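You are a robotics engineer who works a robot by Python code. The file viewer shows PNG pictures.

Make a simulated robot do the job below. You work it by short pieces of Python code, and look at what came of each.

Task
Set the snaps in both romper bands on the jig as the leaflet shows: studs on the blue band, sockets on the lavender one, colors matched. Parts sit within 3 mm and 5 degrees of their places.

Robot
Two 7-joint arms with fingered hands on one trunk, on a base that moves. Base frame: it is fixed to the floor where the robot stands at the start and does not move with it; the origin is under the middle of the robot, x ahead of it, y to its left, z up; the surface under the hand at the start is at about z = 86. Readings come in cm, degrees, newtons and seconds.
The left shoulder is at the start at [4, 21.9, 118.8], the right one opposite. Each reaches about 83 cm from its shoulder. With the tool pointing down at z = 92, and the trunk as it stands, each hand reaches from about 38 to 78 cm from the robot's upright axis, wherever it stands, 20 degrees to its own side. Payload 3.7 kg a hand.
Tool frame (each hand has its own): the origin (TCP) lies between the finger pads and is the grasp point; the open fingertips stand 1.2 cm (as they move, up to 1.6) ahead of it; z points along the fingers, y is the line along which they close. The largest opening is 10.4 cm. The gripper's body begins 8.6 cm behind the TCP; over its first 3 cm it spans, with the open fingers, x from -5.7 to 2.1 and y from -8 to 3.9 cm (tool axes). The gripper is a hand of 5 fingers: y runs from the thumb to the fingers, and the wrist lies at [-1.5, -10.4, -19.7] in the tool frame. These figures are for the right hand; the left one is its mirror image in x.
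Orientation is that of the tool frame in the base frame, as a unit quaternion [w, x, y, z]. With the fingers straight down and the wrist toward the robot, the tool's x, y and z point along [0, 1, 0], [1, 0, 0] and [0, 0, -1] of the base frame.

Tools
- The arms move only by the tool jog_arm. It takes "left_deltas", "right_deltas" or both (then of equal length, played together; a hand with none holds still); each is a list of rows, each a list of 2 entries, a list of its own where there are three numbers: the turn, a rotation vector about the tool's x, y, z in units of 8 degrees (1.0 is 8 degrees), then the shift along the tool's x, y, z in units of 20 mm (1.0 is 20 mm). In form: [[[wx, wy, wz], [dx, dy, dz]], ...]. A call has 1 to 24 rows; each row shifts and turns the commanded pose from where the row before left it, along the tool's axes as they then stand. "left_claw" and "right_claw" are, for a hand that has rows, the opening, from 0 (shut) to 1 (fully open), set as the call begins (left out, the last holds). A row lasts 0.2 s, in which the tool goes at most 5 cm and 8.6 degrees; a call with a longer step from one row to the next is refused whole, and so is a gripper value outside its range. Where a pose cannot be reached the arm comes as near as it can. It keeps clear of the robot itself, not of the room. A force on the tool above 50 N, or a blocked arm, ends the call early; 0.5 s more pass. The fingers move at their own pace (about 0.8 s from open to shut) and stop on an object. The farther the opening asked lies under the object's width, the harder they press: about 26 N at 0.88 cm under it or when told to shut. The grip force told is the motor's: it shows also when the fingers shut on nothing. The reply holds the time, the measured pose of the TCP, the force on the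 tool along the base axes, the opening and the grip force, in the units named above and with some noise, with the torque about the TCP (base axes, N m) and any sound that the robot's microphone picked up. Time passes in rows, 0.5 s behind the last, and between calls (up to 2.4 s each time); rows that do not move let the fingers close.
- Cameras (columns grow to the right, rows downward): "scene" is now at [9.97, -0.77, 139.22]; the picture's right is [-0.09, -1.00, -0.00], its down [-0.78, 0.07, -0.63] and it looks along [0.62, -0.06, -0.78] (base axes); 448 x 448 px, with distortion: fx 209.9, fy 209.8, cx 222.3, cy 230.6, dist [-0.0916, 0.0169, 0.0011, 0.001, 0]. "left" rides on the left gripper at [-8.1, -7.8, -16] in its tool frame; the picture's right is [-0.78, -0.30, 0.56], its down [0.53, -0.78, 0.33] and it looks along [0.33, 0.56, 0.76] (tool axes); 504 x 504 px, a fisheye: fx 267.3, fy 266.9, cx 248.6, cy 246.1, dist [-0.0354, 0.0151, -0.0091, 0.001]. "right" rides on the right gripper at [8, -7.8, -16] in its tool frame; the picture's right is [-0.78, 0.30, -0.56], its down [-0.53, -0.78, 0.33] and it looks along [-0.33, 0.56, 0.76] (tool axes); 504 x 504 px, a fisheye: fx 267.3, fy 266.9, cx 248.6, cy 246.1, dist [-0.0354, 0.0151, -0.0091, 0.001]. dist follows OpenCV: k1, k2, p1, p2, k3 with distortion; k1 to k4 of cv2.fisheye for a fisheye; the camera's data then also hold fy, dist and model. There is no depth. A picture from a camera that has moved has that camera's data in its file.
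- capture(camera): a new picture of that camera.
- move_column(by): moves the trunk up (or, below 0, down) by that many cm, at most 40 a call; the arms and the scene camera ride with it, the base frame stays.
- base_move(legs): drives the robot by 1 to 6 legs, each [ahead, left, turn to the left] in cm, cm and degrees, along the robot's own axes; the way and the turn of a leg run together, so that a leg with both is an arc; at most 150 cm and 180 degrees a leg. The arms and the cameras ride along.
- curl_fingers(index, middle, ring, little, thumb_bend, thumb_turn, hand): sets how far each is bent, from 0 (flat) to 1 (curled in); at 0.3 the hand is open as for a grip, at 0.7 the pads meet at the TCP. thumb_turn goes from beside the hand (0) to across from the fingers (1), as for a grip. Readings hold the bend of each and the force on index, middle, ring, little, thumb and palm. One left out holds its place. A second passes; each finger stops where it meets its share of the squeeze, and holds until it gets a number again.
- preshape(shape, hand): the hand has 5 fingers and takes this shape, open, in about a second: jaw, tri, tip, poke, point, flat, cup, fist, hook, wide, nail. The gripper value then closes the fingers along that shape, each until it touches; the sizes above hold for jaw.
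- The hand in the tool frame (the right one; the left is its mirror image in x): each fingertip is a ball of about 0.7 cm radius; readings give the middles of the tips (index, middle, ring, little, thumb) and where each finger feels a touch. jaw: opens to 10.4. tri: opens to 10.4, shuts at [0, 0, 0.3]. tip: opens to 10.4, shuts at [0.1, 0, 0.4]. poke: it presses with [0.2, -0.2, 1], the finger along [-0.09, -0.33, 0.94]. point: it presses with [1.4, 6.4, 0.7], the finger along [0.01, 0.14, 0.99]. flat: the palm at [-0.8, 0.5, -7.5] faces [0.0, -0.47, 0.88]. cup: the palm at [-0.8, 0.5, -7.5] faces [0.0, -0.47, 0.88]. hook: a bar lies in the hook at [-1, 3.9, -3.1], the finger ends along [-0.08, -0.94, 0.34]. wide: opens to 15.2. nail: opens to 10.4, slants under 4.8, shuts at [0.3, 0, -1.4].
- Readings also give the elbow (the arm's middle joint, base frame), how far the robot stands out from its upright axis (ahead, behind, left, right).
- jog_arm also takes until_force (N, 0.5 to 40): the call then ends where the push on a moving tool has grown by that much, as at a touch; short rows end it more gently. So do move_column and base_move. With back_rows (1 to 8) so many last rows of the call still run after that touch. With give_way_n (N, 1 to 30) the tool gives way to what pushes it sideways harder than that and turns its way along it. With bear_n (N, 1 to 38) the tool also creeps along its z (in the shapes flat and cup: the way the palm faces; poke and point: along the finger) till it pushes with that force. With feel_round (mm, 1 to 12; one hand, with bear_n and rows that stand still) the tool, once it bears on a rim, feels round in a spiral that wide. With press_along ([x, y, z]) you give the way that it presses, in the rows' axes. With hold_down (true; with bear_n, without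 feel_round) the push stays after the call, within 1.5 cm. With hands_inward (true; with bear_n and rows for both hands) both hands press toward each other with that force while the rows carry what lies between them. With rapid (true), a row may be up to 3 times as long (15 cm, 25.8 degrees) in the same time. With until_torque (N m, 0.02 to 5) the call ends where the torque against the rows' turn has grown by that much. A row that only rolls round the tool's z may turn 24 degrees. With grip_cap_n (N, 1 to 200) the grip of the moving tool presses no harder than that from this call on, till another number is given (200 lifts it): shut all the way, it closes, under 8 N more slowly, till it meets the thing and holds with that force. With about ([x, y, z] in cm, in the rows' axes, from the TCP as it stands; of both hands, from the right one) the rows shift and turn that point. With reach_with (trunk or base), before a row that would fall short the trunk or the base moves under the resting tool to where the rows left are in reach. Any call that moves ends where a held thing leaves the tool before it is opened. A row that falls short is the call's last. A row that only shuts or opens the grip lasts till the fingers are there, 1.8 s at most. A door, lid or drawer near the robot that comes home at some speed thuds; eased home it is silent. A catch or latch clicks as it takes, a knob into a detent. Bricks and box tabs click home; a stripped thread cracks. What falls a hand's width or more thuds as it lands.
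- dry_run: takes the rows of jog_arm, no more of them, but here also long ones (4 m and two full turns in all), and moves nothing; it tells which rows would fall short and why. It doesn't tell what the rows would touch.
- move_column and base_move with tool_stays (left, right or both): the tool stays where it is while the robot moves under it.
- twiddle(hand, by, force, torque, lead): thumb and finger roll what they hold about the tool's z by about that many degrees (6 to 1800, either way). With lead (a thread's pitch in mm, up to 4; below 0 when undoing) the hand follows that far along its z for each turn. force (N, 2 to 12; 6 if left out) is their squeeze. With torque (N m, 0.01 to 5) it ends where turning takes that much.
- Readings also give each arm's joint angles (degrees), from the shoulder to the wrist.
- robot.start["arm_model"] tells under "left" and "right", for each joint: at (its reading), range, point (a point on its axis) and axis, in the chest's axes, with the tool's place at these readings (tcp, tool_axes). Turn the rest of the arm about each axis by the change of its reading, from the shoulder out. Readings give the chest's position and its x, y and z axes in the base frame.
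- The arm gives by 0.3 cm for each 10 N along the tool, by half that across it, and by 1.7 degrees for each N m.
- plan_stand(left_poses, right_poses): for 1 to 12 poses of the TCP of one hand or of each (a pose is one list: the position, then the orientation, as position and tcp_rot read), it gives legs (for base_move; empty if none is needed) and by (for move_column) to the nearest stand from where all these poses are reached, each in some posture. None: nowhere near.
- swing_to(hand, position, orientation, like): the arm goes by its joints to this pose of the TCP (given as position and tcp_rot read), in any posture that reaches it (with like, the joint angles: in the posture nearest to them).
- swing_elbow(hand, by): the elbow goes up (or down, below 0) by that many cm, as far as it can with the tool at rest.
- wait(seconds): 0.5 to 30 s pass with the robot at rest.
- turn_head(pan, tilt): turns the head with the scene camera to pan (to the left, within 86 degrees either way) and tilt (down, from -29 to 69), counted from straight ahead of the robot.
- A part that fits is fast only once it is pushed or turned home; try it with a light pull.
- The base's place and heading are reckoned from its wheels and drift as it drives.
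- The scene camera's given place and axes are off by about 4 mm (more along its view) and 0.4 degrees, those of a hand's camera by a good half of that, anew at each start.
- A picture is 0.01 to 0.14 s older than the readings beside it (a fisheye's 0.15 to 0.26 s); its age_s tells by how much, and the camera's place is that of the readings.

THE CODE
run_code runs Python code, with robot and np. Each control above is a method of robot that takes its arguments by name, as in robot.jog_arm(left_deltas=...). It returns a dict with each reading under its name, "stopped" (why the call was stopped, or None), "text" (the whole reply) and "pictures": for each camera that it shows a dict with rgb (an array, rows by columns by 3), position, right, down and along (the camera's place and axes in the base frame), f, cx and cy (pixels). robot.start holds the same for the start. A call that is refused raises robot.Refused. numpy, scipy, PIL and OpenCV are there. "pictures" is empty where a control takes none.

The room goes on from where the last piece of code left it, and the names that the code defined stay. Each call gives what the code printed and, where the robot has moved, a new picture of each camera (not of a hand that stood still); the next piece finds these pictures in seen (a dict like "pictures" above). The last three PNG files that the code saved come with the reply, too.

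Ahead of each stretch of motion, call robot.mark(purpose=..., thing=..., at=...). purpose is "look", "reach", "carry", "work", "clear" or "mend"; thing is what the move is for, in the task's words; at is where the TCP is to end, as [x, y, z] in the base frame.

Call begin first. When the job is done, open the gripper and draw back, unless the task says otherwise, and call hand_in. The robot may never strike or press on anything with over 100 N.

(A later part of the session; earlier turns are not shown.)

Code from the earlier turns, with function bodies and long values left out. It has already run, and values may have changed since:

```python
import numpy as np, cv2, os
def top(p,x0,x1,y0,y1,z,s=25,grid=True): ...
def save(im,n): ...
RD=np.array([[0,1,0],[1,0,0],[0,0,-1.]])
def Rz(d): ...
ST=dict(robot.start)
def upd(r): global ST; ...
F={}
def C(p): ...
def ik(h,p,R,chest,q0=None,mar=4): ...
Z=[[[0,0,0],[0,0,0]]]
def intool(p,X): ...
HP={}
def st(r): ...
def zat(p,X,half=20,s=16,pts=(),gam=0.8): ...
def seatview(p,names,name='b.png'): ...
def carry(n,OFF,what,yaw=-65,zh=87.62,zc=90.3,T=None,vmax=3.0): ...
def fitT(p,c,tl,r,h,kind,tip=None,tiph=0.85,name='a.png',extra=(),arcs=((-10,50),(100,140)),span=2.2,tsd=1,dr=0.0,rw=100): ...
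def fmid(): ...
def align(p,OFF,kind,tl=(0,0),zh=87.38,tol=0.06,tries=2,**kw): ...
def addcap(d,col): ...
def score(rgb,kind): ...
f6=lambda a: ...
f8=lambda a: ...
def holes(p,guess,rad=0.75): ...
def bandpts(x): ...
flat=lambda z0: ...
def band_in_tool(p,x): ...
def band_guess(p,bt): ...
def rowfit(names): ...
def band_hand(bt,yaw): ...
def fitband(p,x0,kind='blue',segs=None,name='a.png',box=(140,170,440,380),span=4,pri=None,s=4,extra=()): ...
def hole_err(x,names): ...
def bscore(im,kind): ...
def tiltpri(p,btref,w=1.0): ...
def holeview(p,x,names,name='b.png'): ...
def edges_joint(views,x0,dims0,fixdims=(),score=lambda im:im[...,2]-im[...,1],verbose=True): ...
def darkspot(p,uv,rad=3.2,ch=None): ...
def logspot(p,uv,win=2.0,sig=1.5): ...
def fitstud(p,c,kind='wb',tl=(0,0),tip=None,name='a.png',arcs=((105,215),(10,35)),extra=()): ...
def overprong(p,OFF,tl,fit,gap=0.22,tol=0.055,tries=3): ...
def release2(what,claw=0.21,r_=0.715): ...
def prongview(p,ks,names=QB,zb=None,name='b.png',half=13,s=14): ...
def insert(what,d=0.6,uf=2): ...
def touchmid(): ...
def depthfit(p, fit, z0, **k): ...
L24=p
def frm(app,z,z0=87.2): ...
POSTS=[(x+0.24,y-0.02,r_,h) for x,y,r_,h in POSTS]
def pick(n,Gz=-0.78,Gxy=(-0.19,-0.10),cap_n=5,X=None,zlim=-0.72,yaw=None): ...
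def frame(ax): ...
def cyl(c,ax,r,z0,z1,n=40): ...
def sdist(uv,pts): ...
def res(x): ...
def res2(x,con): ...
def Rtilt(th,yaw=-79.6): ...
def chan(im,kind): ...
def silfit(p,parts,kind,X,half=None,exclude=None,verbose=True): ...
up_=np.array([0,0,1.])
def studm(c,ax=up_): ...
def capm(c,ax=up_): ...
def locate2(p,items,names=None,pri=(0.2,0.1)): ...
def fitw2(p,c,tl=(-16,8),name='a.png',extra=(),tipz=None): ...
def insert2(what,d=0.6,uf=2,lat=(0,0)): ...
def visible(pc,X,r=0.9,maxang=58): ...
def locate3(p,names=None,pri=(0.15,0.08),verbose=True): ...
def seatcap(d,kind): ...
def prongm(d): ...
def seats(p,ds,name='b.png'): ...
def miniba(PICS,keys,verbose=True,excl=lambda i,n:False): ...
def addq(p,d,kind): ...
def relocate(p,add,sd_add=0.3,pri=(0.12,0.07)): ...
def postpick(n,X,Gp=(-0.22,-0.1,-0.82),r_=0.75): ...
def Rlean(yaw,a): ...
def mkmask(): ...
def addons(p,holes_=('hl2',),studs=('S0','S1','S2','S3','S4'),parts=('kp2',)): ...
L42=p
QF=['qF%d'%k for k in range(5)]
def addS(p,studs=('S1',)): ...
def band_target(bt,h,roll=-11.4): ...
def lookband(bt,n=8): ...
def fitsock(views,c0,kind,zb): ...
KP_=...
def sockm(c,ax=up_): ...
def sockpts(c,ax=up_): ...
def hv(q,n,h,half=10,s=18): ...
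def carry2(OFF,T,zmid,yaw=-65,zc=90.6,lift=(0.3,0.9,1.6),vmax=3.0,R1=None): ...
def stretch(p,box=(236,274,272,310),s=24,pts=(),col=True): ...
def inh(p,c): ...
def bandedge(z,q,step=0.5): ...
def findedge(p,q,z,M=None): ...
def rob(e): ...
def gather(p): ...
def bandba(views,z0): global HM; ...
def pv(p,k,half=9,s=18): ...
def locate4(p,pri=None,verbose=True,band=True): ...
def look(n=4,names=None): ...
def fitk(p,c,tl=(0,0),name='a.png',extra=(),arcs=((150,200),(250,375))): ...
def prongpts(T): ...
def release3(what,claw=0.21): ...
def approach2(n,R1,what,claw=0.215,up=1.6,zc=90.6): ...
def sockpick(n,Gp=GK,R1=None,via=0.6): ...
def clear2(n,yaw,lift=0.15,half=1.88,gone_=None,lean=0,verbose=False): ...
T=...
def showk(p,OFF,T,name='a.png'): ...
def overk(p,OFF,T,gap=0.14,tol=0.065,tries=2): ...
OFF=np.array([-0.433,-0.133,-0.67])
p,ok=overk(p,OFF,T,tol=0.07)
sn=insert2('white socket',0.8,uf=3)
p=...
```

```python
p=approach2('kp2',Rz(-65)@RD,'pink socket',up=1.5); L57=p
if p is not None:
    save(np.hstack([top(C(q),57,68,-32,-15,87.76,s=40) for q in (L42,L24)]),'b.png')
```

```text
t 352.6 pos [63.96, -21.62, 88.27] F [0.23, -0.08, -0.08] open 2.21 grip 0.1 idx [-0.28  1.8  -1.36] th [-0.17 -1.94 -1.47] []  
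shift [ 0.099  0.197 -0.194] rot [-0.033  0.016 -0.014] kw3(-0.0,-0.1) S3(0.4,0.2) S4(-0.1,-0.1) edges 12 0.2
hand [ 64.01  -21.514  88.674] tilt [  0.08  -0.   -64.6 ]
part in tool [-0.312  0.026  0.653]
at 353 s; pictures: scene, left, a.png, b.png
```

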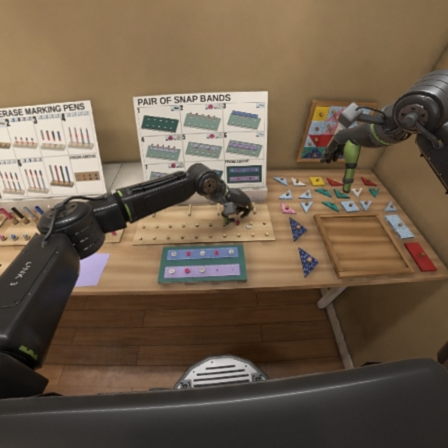

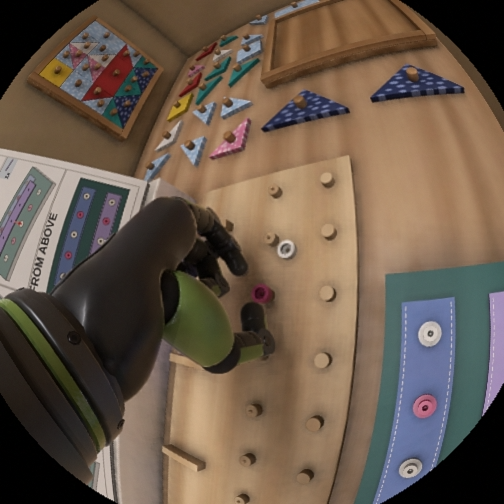

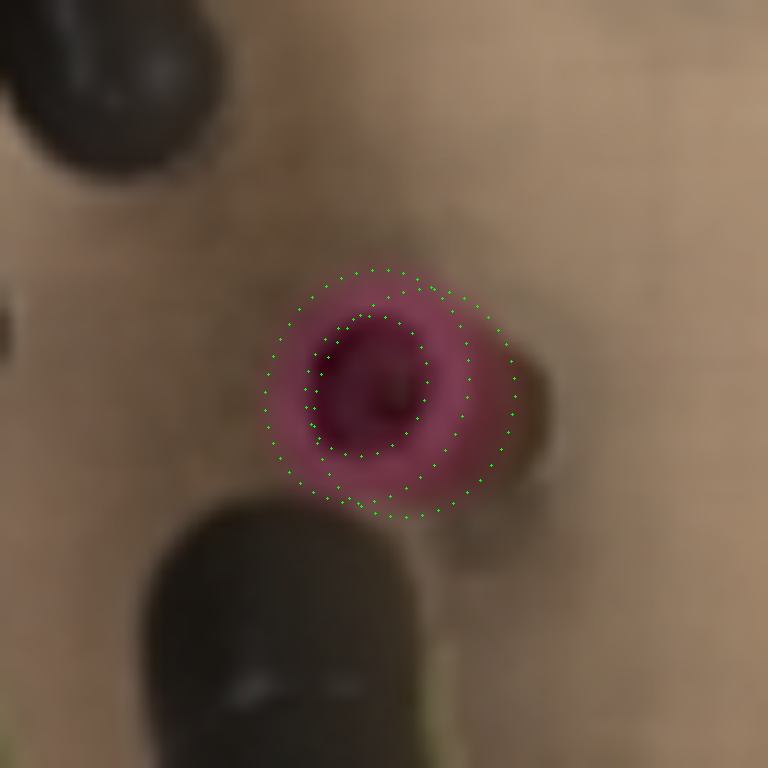

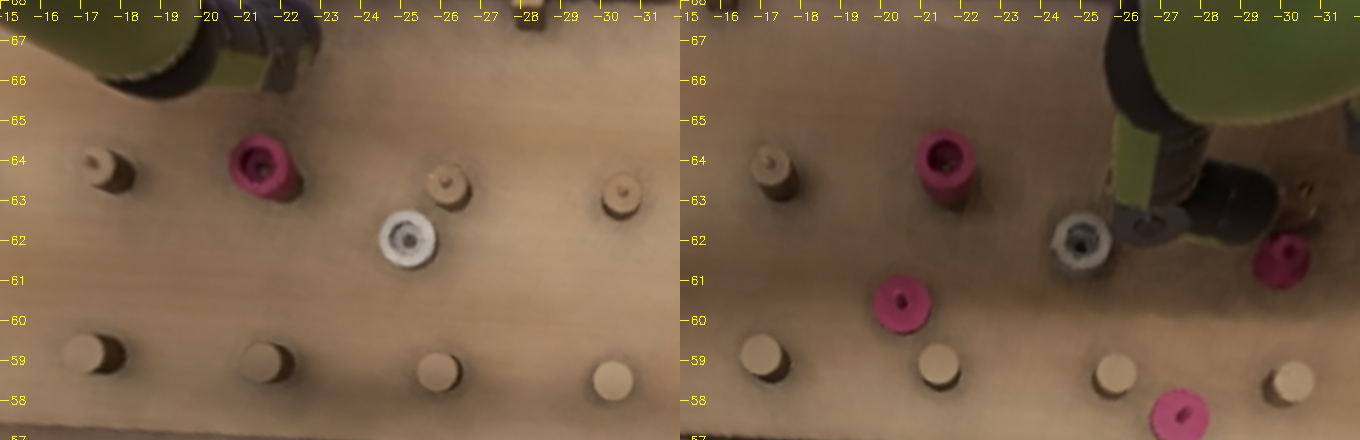

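```python
POSTS=[(x+(0.14 if i>=15 else 0),y-(0.07 if i>=15 else 0),r_,h) for i,(x,y,r_,h) in enumerate(POSTS)]
p,ok=sockpick('kp2',Gp=np.array([-0.25,-0.12,-0.76])); print(ok)
if ok:
    zk=intool(p,KP_['kp2'])[2]; OFF=np.array([-0.33,fmid()[1]-0.02,zk+0.04])
    T=F['qF3'][0].copy(); robot.mark(purpose='carry',thing='pink socket',at=[float(v) for v in T+[0,0,0.5]-(Rz(-65)@RD)@OFF])
    p=carry2(OFF,T,89.55,zc=90.7); L58=p
    OFF=fitk(p,OFF,extra=prongpts(T)); print('err',intool(p,T+[0,0,0.78])-OFF-[0,0,0.275])
```

```text
t 354.2 pos [63.98, -21.75, 86.94] F [-0.14, -0.14, 0.37] open 2.21 grip 0.0 idx [-0.28  1.8  -1.36] th [-0.17 -1.94 -1.47] []  
shift [ 0.046  0.098 -0.096] rot [-0.022 -0.024 -0.035] kw3(0.1,-0.1) S3(0.2,0.2) S4(-0.3,-0.1) edges 2 0.28
hand [ 64.098 -21.651  87.266] tilt [  0.17  -0.13 -64.61]
before closing [-0.329 -0.136 -0.755]
t 356.2 pos [64.04, -21.73, 87.05] F [0.29, -0.05, 1.16] open 0.69 grip 5.2 idx [-0.3   0.99 -1.33] th [-0.32 -1.31 -1.43] ['left_touch: [[-0.19, 0.6, -0.82], -, -, -, [-0.22, -0.69, -0.95]]']  
shift [-0.012  0.141 -0.014] rot [-0.027 -0.016 -0.042] kw3(0.1,-0.2) S3(0.2,0.3) S4(-0.2,-0.1) edges 7 0.17
hand [ 64.082 -21.658  87.352] tilt [  0.12   0.02 -64.61]
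part was at [-0.313 -0.137 -0.669]
True
t 359.5 pos [46.99, -13.88, 88.61] F [0.23, -0.03, 0.05] open 0.68 grip 5.4 idx [-0.3   0.99 -1.33] th [-0.34 -1.37 -1.5 ] ['left_touch: [[-0.21, 0.59, -0.77], -, -, -, [-0.26, -0.79, -0.76]]']  
shift [0.132 0.058 0.003] rot [-0.001 -0.017  0.096] S0(0.2,-0.1) S1(0.1,-0.2) edges 86 0.11
hand [ 47.129 -13.875  88.924] tilt [ -0.3   -0.17 -65.2 ]
tip in tool [-0.323 -0.224  0.324]
held [-0.402 -0.215 -0.629] grow -0.1 res 0.18 finger mid [-0.32  -0.19  -1.415] [-0.235 -0.1   -0.765]
err [ 0.078 -0.01   0.678]
at 360 s; pictures: scene, left, b.png, c.png, a.png
```

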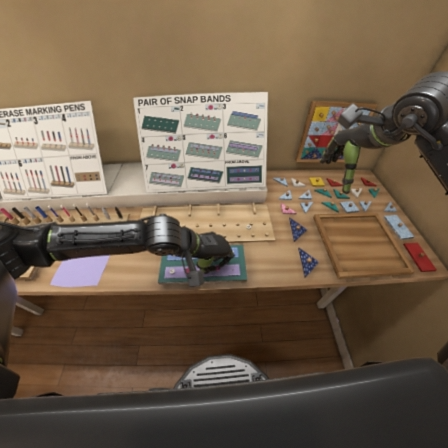

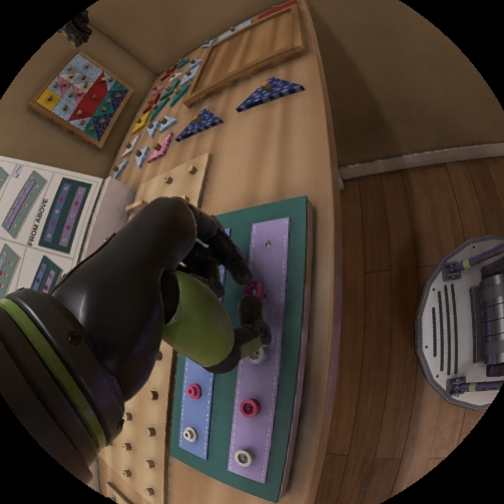

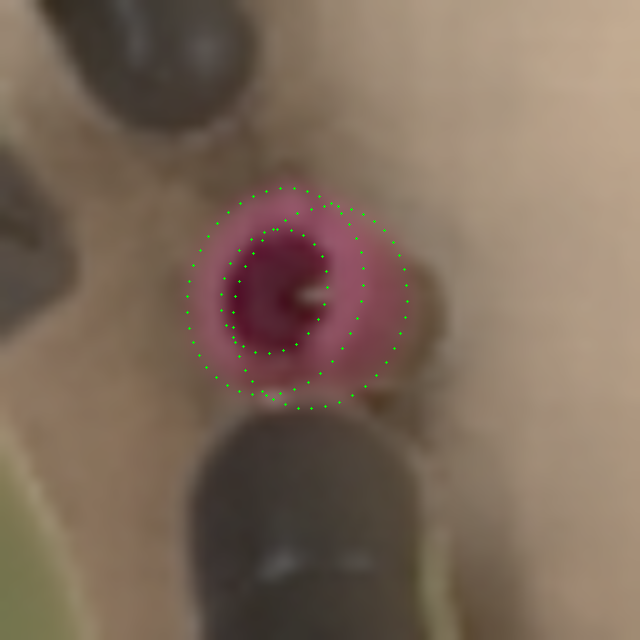

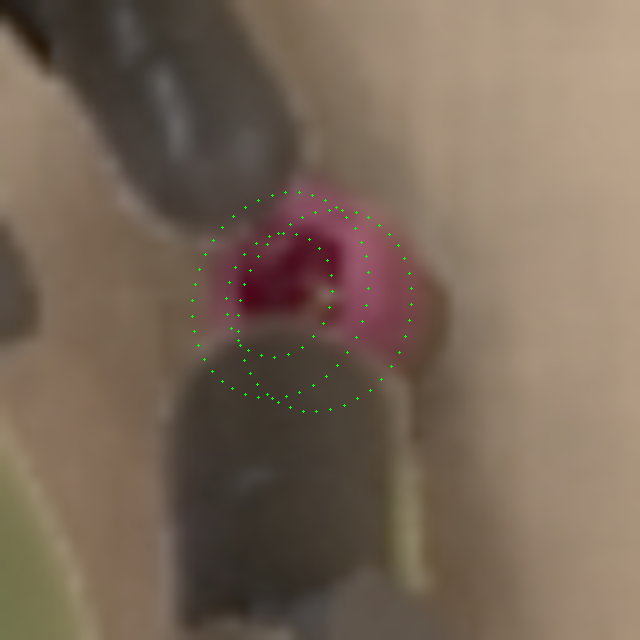

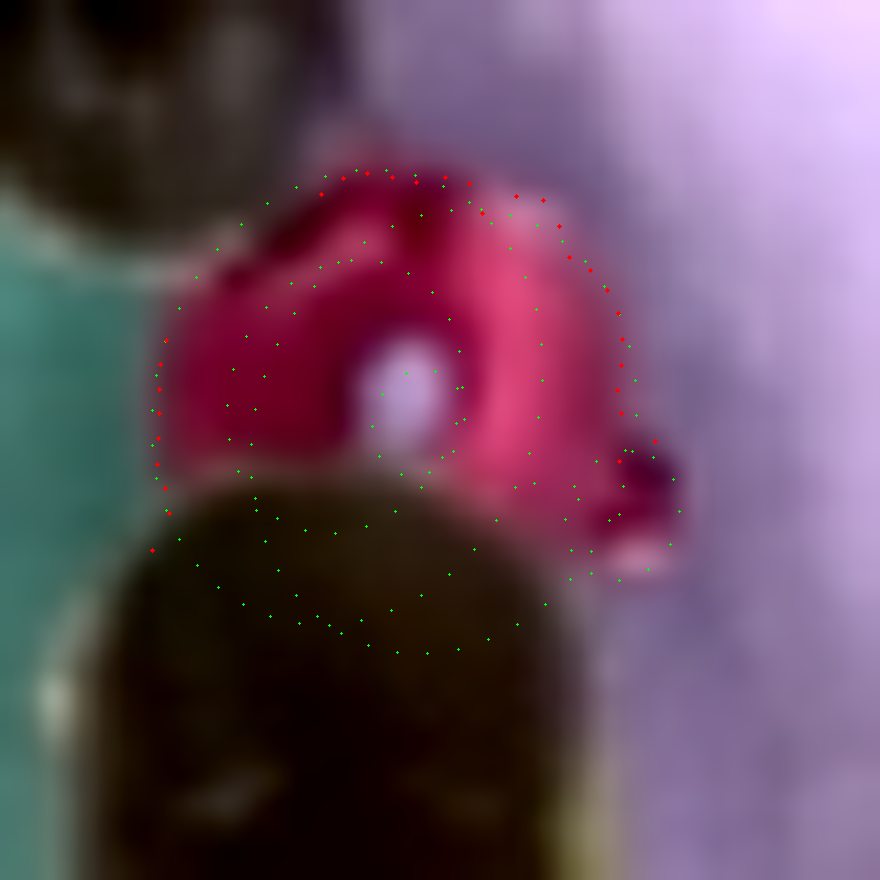

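```python
OFF=np.array([-0.415,-0.175,-0.62])
p,ok=overk(p,OFF,T,tol=0.07); print(ok)
if ok:
    sn=insert2('pink socket',0.8,uf=3); print(sn)
    if sn: p=release3('pink socket')
    else:
        p=look(8); showk(p,OFF,T); print(intool(p,T+[0,0,0.78])-OFF-[0,0,0.275])
```

```text
t 360.6 pos [47.08, -13.92, 87.97] F [0.29, -0.26, 0.08] open 0.68 grip 4.5 idx [-0.3   0.99 -1.33] th [-0.34 -1.37 -1.5 ] ['left_touch: [[-0.23, 0.54, -0.84], -, -, -, [-0.19, -0.77, -0.85]]']  
shift [ 0.128 -0.059 -0.052] rot [ 0.019 -0.025  0.068] S0(0.2,-0.1) S1(0.1,-0.1) edges 83 0.1
hand [ 47.158 -13.806  88.341] tilt [ -0.2   -0.16 -65.19]
err [0.035 0.003 0.086]
True
t 362.2 pos [47.0, -13.86, 87.36] F [-0.26, -0.14, 3.36] open 0.77 grip 4.8 idx [-0.3   0.99 -1.33] th [-0.34 -1.37 -1.5 ] ['left_touch: [[-0.28, 0.53, -0.79], -, -, -, [-0.18, -0.87, -0.89]]', 'heard: snap'] STOP stopped in row 6 (left hand): the force on the tool changed by as much as was asked; the commanded pose now lies on the row's line, as far along as the tool got
True
t 363.7 pos [47.04, -13.86, 87.33] F [-0.31, -0.01, 0.15] open 2.16 grip 0.0 idx [-0.27  1.78 -1.31] th [-0.41 -1.96 -1.49] []  
shift [ 0.154  0.057 -0.003] rot [-0.014 -0.046  0.034] S0(0.3,-0.1) S1(0.0,-0.0) edges 81 0.09
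hand [ 47.201 -13.802  87.773] tilt [ -0.36  -0.15 -65.17]
at 364 s; pictures: scene, left, b.png, a.png
```

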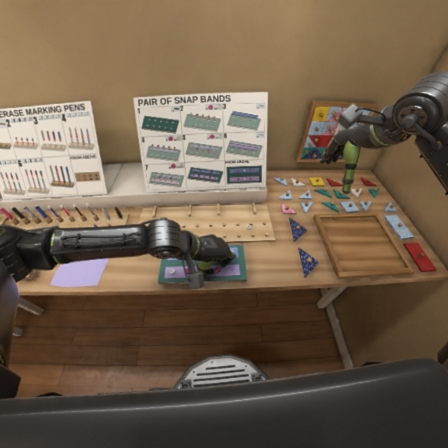

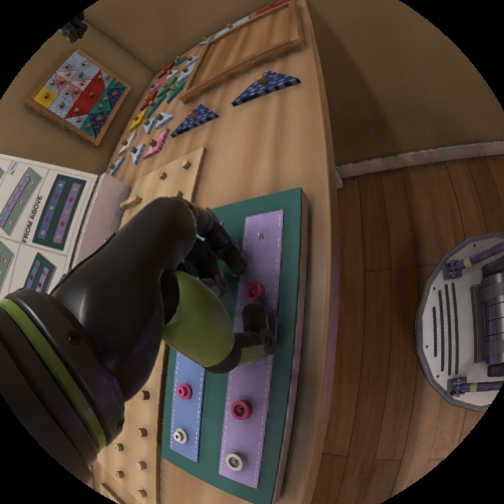

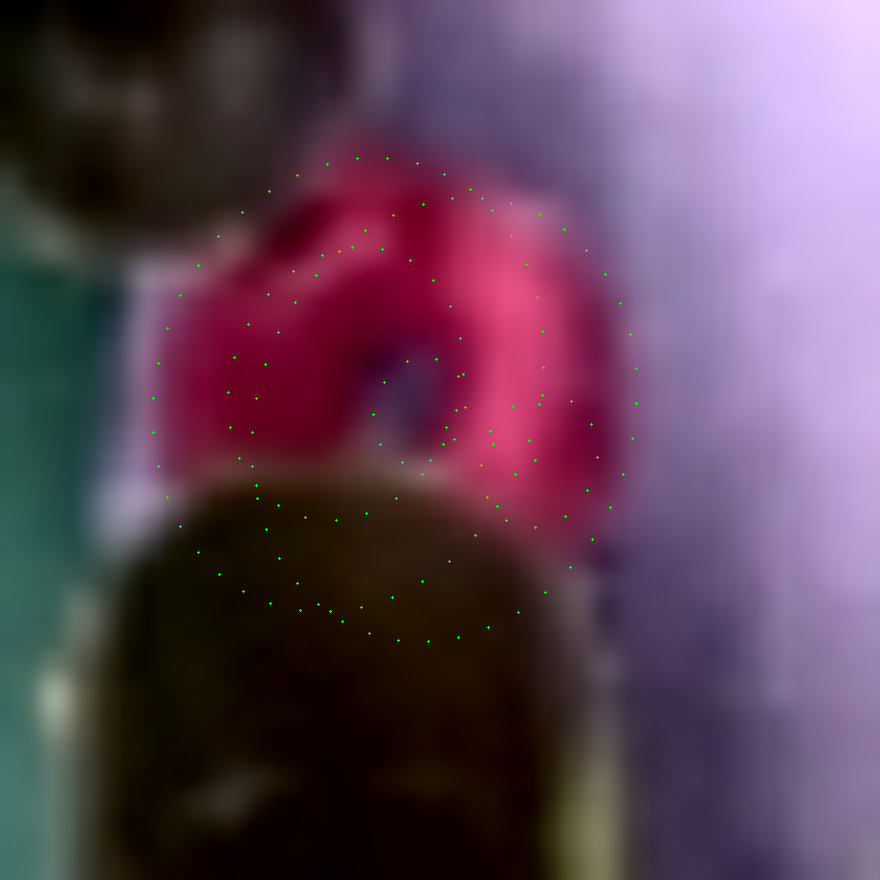

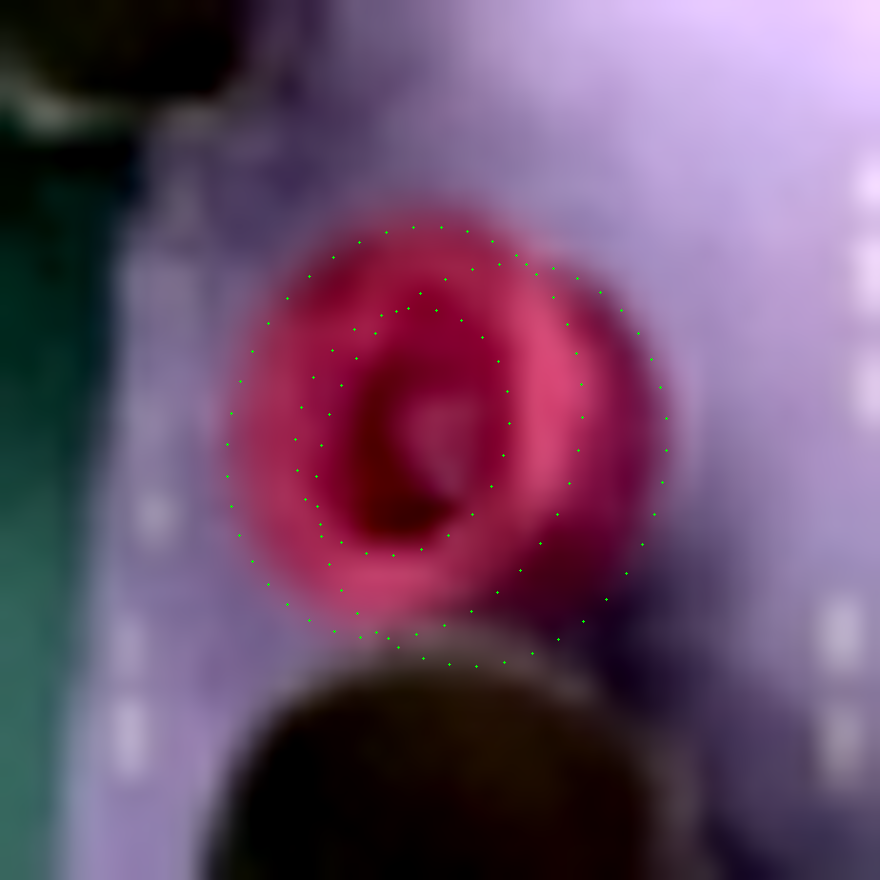

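```python
ch=np.array(ST['chest position'])
for lean in (0,4):
    for y in range(-104,-80,3):
        X=KP_['kw3']; e,q=ik('left',np.array([X[0],X[1],86.4]),Rlean(y,-lean),ch); print(lean,y,round(e,2),int(q[3]),end=' '); print('   ->',round(clear2('kw3',y,lean=lean,verbose=True),2))
```

```text
0 -104 0.0 26 [-0.3   -3.423 -1.871  0.85 ] [ 63.64  -21.706   0.5    87.76 ] floor 0.09999999999999432
   -> -0.2
0 -101 0.0 32 [-0.3   -3.423 -1.871  0.85 ] [ 63.64  -21.706   0.5    87.76 ] floor 0.09999999999999432
   -> -0.12
0 -98 0.0 36 [-0.3   -3.423 -1.871  0.85 ] [ 63.64  -21.706   0.5    87.76 ] floor 0.09999999999999432
   -> -0.01
0 -95 0.01 40 [-0.3   -3.423 -1.871  0.85 ] [ 63.64  -21.706   0.5    87.76 ] floor 0.09999999999999432
   -> 0.12
0 -92 0.0 43 [-0.28  1.1  -1.38  0.7 ] [ 63.388 -26.147   0.5    87.76 ] floor 0.09999999999999432
   -> 0.14
0 -89 0.0 46 [-0.28  1.1  -1.38  0.7 ] [ 63.388 -26.147   0.5    87.76 ] floor 0.09999999999999432
   -> 0.08
0 -86 0.0 49 [-0.28  1.1  -1.38  0.7 ] [ 63.388 -26.147   0.5    87.76 ] floor 0.09999999999999432
   -> 0.02
0 -83 0.0 51 [-0.28  1.1  -1.38  0.7 ] [ 63.388 -26.147   0.5    87.76 ] floor 0.09999999999999432
   -> -0.04
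4 -104 0.0 25 [-0.3   -3.809 -1.964  0.85 ] [ 63.64  -21.706   0.1    88.13 ] floor -0.03957938785747217
   -> -0.02
4 -101 0.0 30 [-0.3   -3.423 -1.871  0.85 ] [ 63.64  -21.706   0.5    87.76 ] floor -0.03957938785747217
   -> 0.09
4 -98 0.01 34 [-0.3   -3.423 -1.871  0.85 ] [ 63.64  -21.706   0.5    87.76 ] floor -0.03957938785747217
   -> 0.18
4 -95 0.0 37 [-0.28  1.1  -1.38  0.7 ] [ 63.388 -26.147   0.5    87.76 ] floor -0.03957938785747217
   -> 0.21
4 -92 0.0 40 [-0.28  1.1  -1.38  0.7 ] [ 63.388 -26.147   0.5    87.76 ] floor -0.03957938785747217
   -> 0.14
4 -89 0.0 43 [-0.28  1.1  -1.38  0.7 ] [ 63.388 -26.147   0.5    87.76 ] floor -0.03957938785747217
   -> 0.08
4 -86 0.0 46 [-0.28  1.1  -1.38  0.7 ] [ 63.388 -26.147   0.5    87.76 ] floor -0.03957938785747217
   -> 0.01
4 -83 0.0 48 [-0.28  1.1  -1.38  0.7 ] [ 63.388 -26.147   0.5    87.76 ] floor -0.03957938785747217
   -> -0.05
at 364 s; pictures: none, as the robot has not moved
```

```python
GK=np.array([-0.17,-0.1,-0.76])
p=approach2('kw3',Rlean(-94,-1.0),'white socket'); L59=p
if p is not None:
    Ks=[np.r_[F[QF[k]][0][:2],88.36] for k in range(4)]; vis=[K for K in Ks if visible(C(p),K,maxang=62)]
    if vis: save(np.hstack([zat(p,K,half=16,s=14,pts=sockpts(K)) for K in vis]),'b.png')
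    print([np.round(intool(p,[x,y,87.76]),2) for x,y,_,_ in POSTS[17:19]])
```

```text
t 367.1 pos [62.42, -25.19, 87.97] F [-0.08, 0.14, 0.01] open 2.16 grip 0.0 idx [-0.27  1.78 -1.31] th [-0.16 -1.91 -1.47] []  
shift [ 0.185 -0.024 -0.083] rot [-0.027 -0.034 -0.033] S3(0.0,-0.0) S4(-0.6,-0.1) edges 21 0.13
hand [ 62.463 -25.121  88.031] tilt [  0.65   0.39 -93.71]
part in tool [-0.337 -0.     0.77 ]
[array([ 0.95, -3.48,  0.31]), array([0.99, 0.97, 0.26])]
at 367 s; pictures: scene, left, a.png
```

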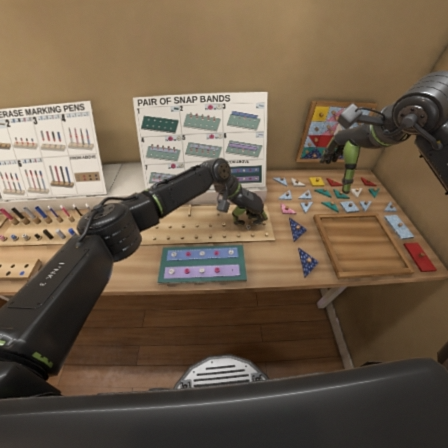

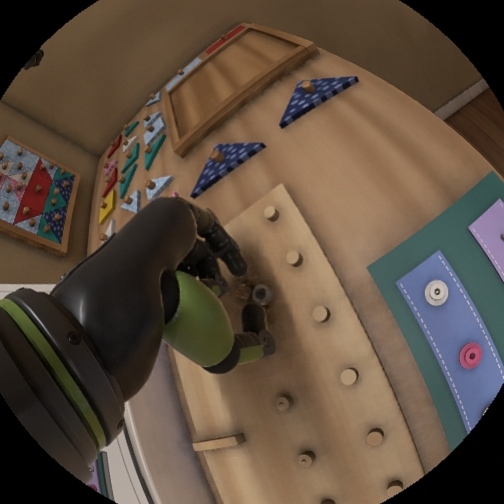

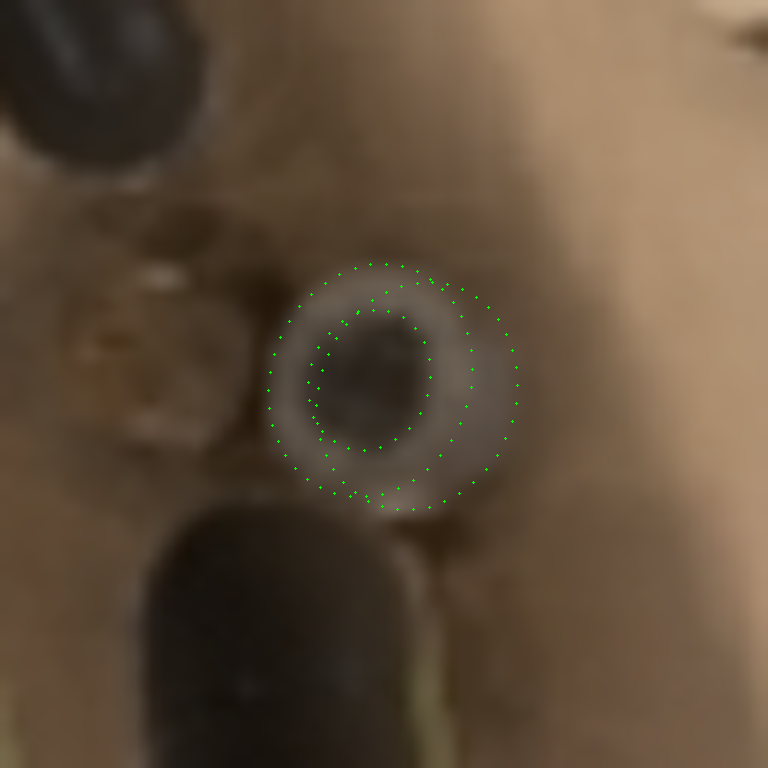

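```python
p,ok=sockpick('kw3',Gp=GK,via=0.9); print(ok)
if ok:
    zk=intool(p,KP_['kw3'])[2]; OFF=np.array([-0.31,fmid()[1]-0.02,zk+0.05])
    T=F['qF4'][0].copy(); robot.mark(purpose='carry',thing='white socket',at=[float(v) for v in T+[0,0,0.5]-(Rz(-65)@RD)@OFF])
    p=carry2(OFF,T,89.6); L60=p
    OFF=fitk(p,OFF,extra=prongpts(T)); print('err',intool(p,T+[0,0,0.78])-OFF-[0,0,0.275])
```

```text
t 368.8 pos [61.95, -25.25, 86.32] F [0.04, 0.26, -0.3] open 2.16 grip 0.0 idx [-0.27  1.78 -1.31] th [-0.16 -1.91 -1.47] []  
shift [ 0.119  0.065 -0.035] rot [-0.046 -0.032 -0.057] S3(-0.0,0.0) S4(-0.7,-0.2) edges 19 0.19
hand [ 62.206 -25.075  86.58 ] tilt [  0.73   0.5  -93.75]
before closing [-0.074  0.011 -0.68 ]
t 370.4 pos [61.96, -25.25, 86.35] F [-0.09, 0.13, 0.49] open 0.75 grip 4.6 idx [-0.32  0.99 -1.3 ] th [-0.21 -1.4  -1.5 ] ['left_touch: [[0.01, 0.62, -0.71], -, -, -, [-0.01, -0.84, -0.78]]']  
shift [ 0.123  0.061 -0.033] rot [-0.047 -0.033 -0.056] S3(-0.0,-0.0) S4(-0.8,-0.2) edges 19 0.18
hand [ 62.217 -25.066  86.613] tilt [  0.74   0.5  -93.74]
part was at [-0.083  0.021 -0.647]
True
t 373.9 pos [46.69, -18.14, 88.84] F [0.04, -0.06, -0.18] open 0.65 grip 5.3 idx [-0.38  0.87 -1.32] th [-0.21 -1.4  -1.5 ] ['left_touch: [[0.0, 0.44, -0.88], -, -, -, [-0.01, -0.89, -0.77]]']  
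shift [ 0.068 -0.043  0.012] rot [-0.006 -0.005 -0.047] S0(0.1,0.0) S1(-0.0,-0.0) S2(-0.3,-0.1) edges 65 0.08
hand [ 46.831 -18.158  89.07 ] tilt [  0.04   0.09 -65.26]
tip in tool [-0.242 -0.252  0.471]
held [-0.252 -0.467 -0.597] grow 0.16 res 0.6 finger mid [-0.295 -0.265 -1.41 ] [-0.005 -0.225 -0.825]
err [0.01  0.216 0.793]
at 374 s; pictures: scene, left, b.png, c.png, a.png
```

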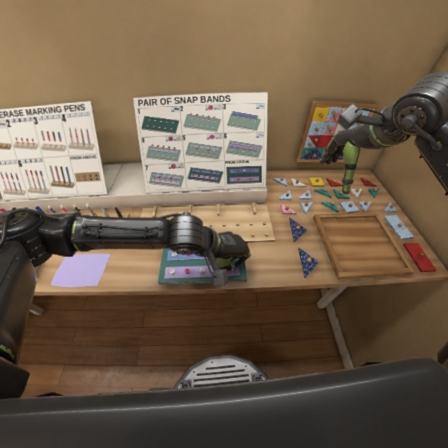

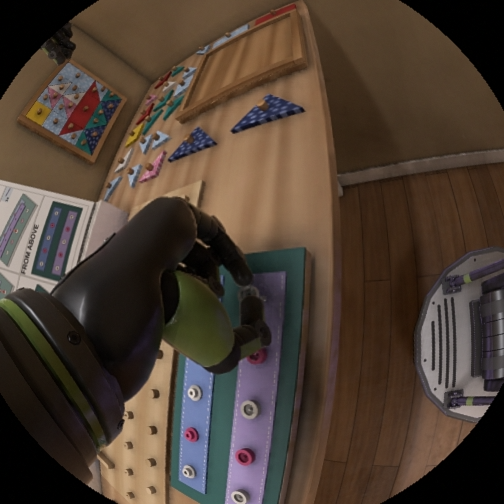

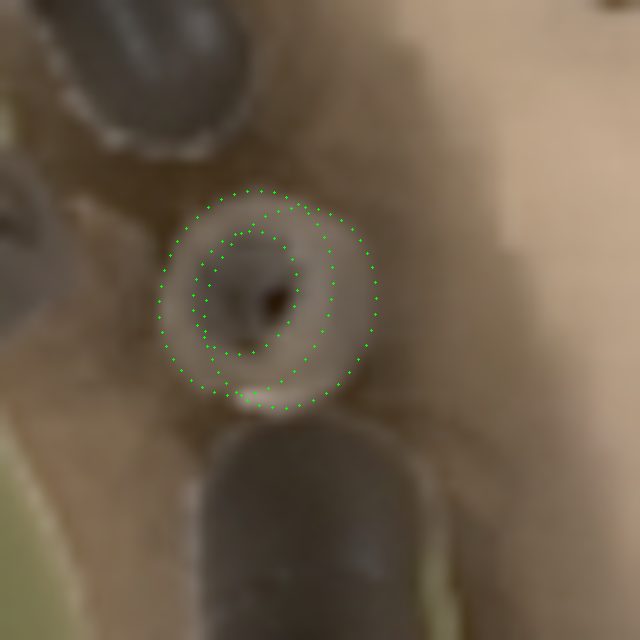

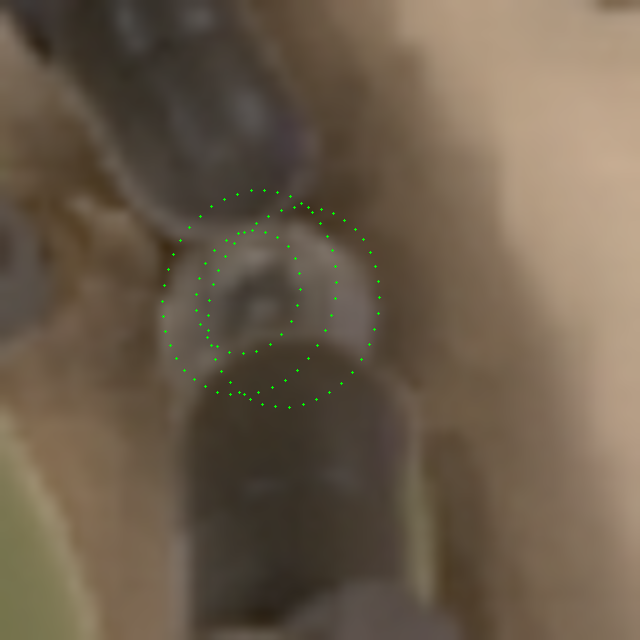

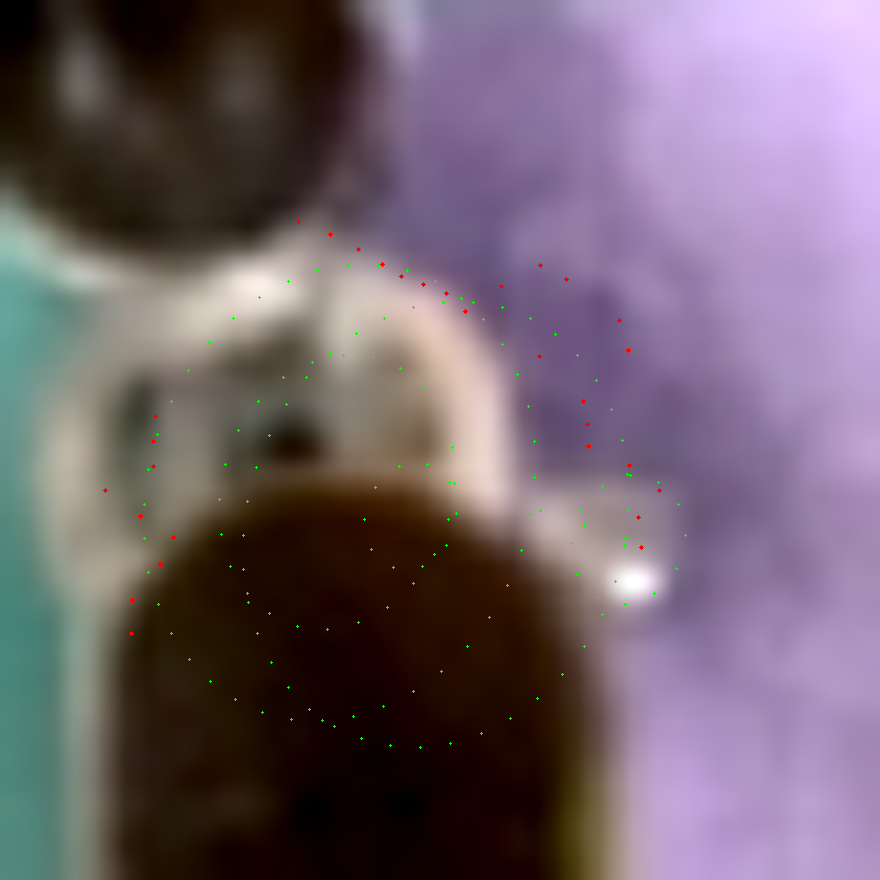

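```python
OFF=fitk(p,[0.03,-0.26,-0.6],extra=prongpts(T),arcs=((155,205),(290,372))); print('err',intool(p,T+[0,0,0.78])-OFF-[0,0,0.275])
save(stretch(p,(230,272,274,316),20),'b.png')
```

```text
held [ 0.072 -0.132 -0.6  ] grow 0.02 res 0.08 finger mid [-0.295 -0.265 -1.41 ] [-0.005 -0.225 -0.825]
err [-0.314 -0.119  0.796]
at 374 s; pictures: a.png, b.png
```

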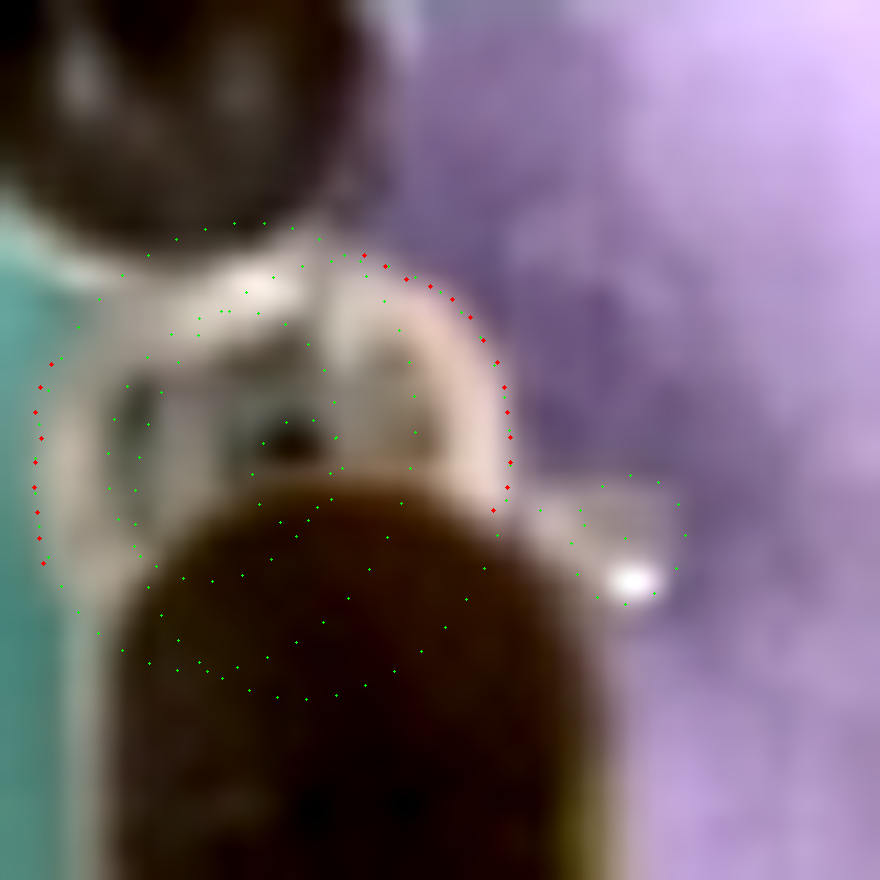

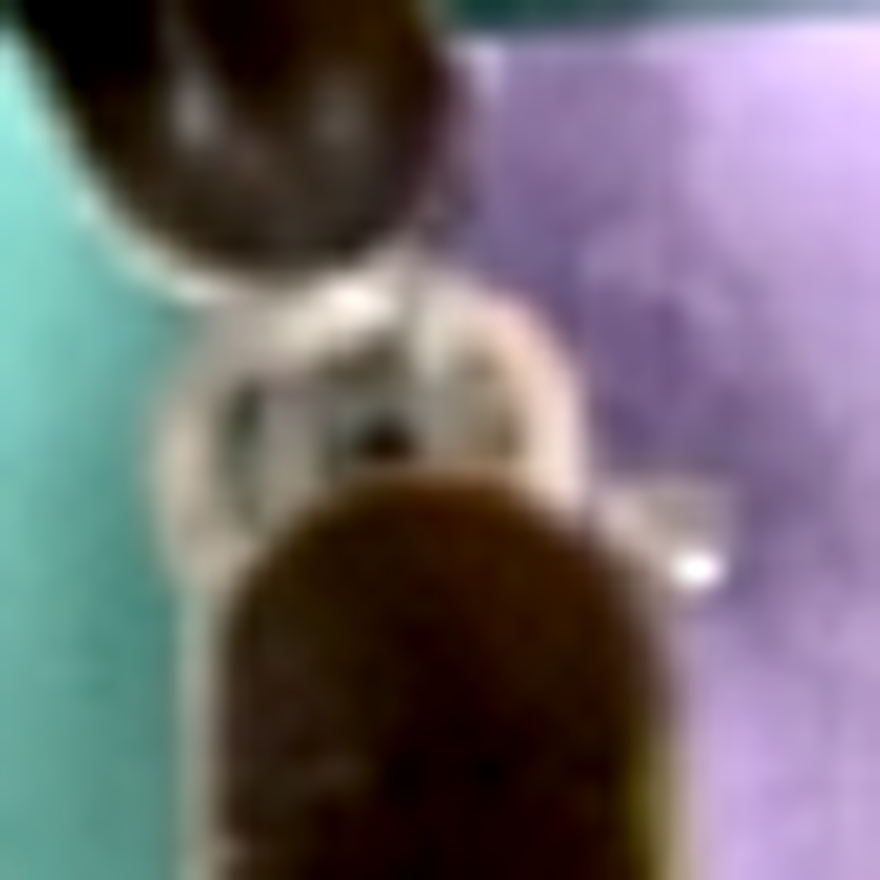

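```python
OFF=np.array([0.04,-0.145,-0.65])
p,ok=overk(p,OFF,T,tol=0.07); print(ok)
```

```text
t 375.0 pos [46.44, -18.33, 88.04] F [0.03, -0.61, -0.13] open 0.65 grip 4.6 idx [-0.38  0.87 -1.32] th [-0.21 -1.4  -1.5 ] ['left_touch: [[0.0, 0.38, -0.93], -, -, -, [-0.01, -0.92, -0.69]]']  
shift [0.135 0.009 0.041] rot [-0.008 -0.02  -0.002] S0(0.2,0.1) S1(0.1,0.1) S2(-0.2,-0.1) edges 57 0.08
hand [ 46.521 -18.217  88.29 ] tilt [ -0.05   0.08 -65.26]
err [ 0.024 -0.032  0.065]
True
at 375 s; pictures: scene, left, b.png
```

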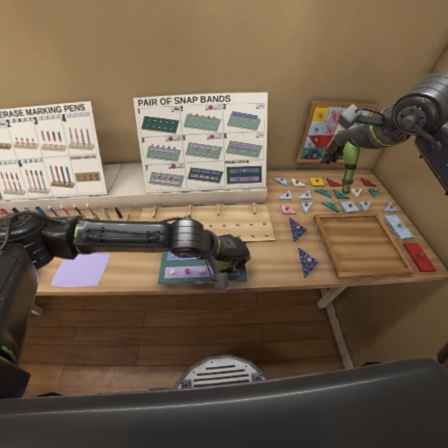

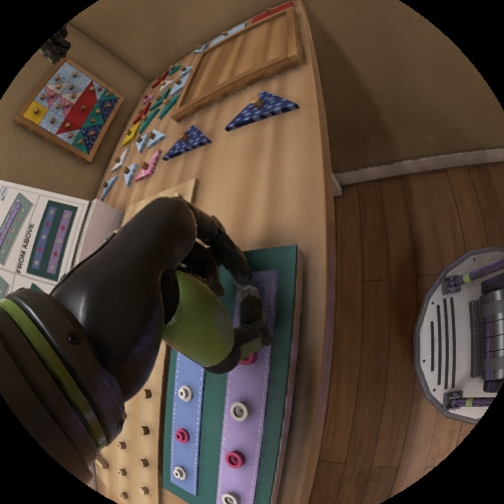

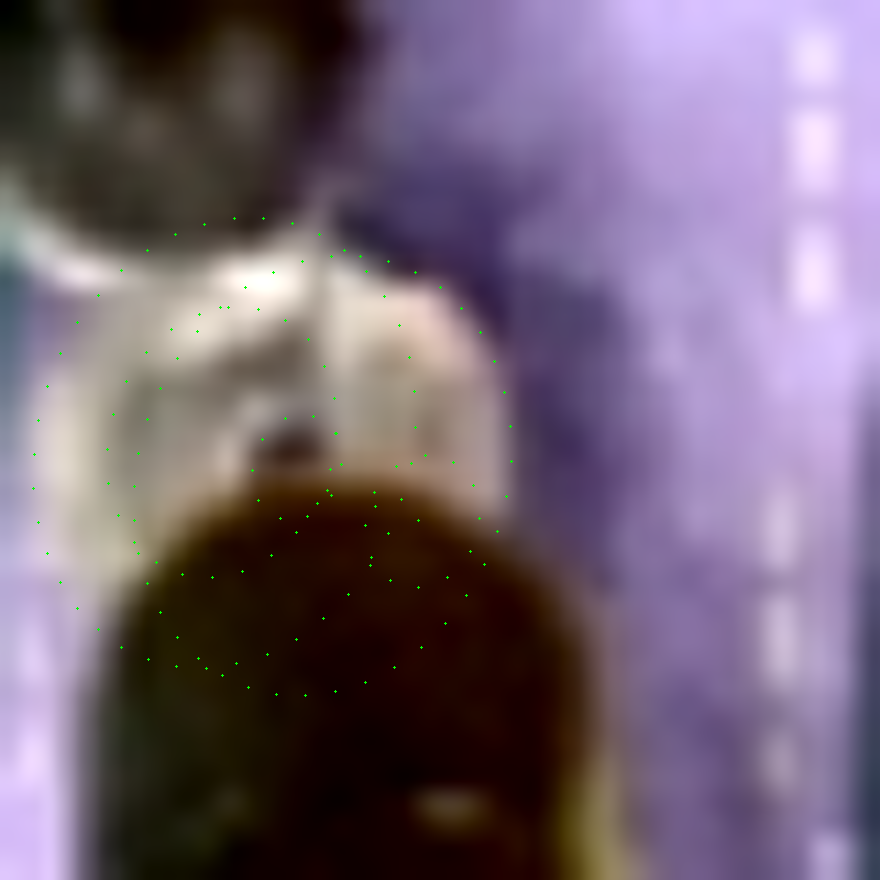

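```python
sn=insert2('white socket',0.8,uf=3); print(sn)
if sn: p=release3('white socket')
else:
    p=look(8); showk(p,OFF,T); print(intool(p,T+[0,0,0.78])-OFF-[0,0,0.275])
```

```text
t 376.4 pos [46.52, -18.38, 87.47] F [-0.8, -0.3, 1.0] open 0.66 grip 5.0 idx [-0.38  0.87 -1.32] th [-0.21 -1.4  -1.5 ] ['left_touch: [[-0.1, 0.42, -0.85], -, -, -, [0.0, -0.91, -0.68]]'] STOP stopped in row 4 (left hand): the force on the tool changed by as much as was asked; the commanded pose now lies on the row's line, as far along as the tool got
False
shift [ 0.138  0.035 -0.001] rot [-0.011  0.015  0.048] S0(0.1,-0.0) S1(0.0,0.1) S2(-0.3,-0.0) edges 55 0.1
hand [ 46.531 -18.198  87.883] tilt [ -0.01   0.05 -65.28]
[ 0.007 -0.019 -0.342]
at 376 s; pictures: scene, left, a.png
```

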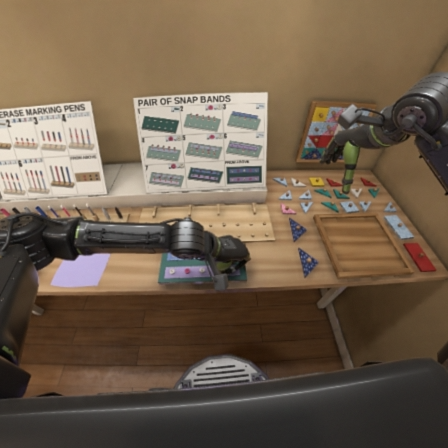

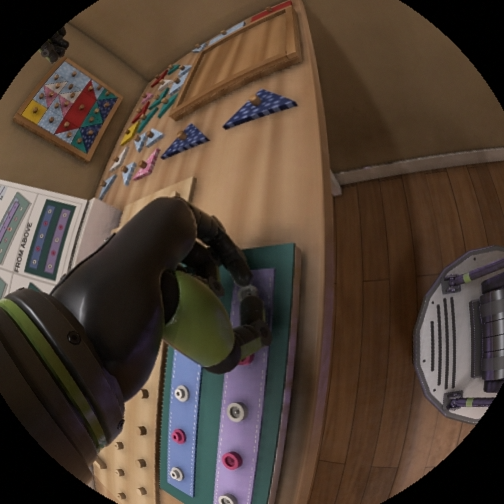

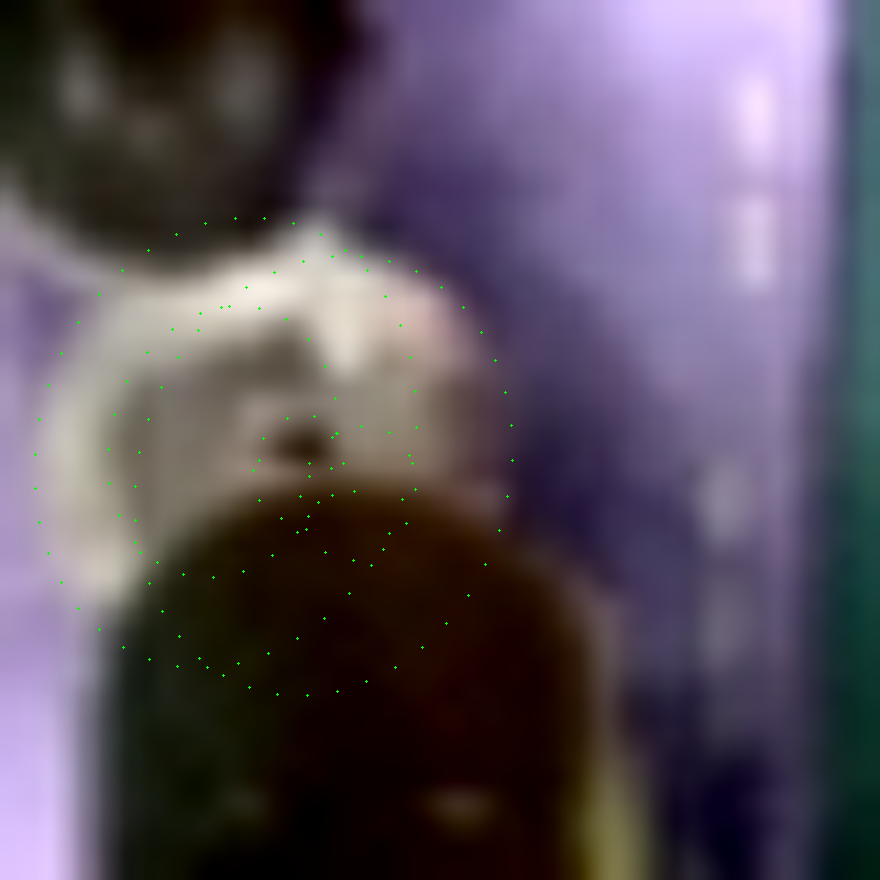

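```python
sn=insert2('white socket',0.4,uf=5.5); print(sn)
if sn: p=release3('white socket')
else:
    p=look(8); showk(p,OFF,T); print(intool(p,T+[0,0,0.78])-OFF-[0,0,0.275], ST['left_finger forces'])
```

```text
t 377.9 pos [46.47, -18.27, 87.5] F [-2.2, 1.08, 5.74] open 0.7 grip 5.0 idx [-0.38  0.87 -1.32] th [-0.21 -1.4  -1.5 ] ['left_touch: [[-0.18, 0.39, -0.93], -, -, -, [-0.05, -0.94, -0.79]]']  
False
shift [ 0.276 -0.012  0.007] rot [-0.002 -0.004  0.015] S0(0.0,-0.0) S1(0.0,0.1) S2(-0.3,-0.1) edges 55 0.09
hand [ 46.565 -18.183  87.777] tilt [ -0.07   0.05 -65.23]
[-0.031 -0.019 -0.448] [16.3, 0.0, 0.0, 0.0, 8.7, 0.1]
at 378 s; pictures: scene, a.png
```

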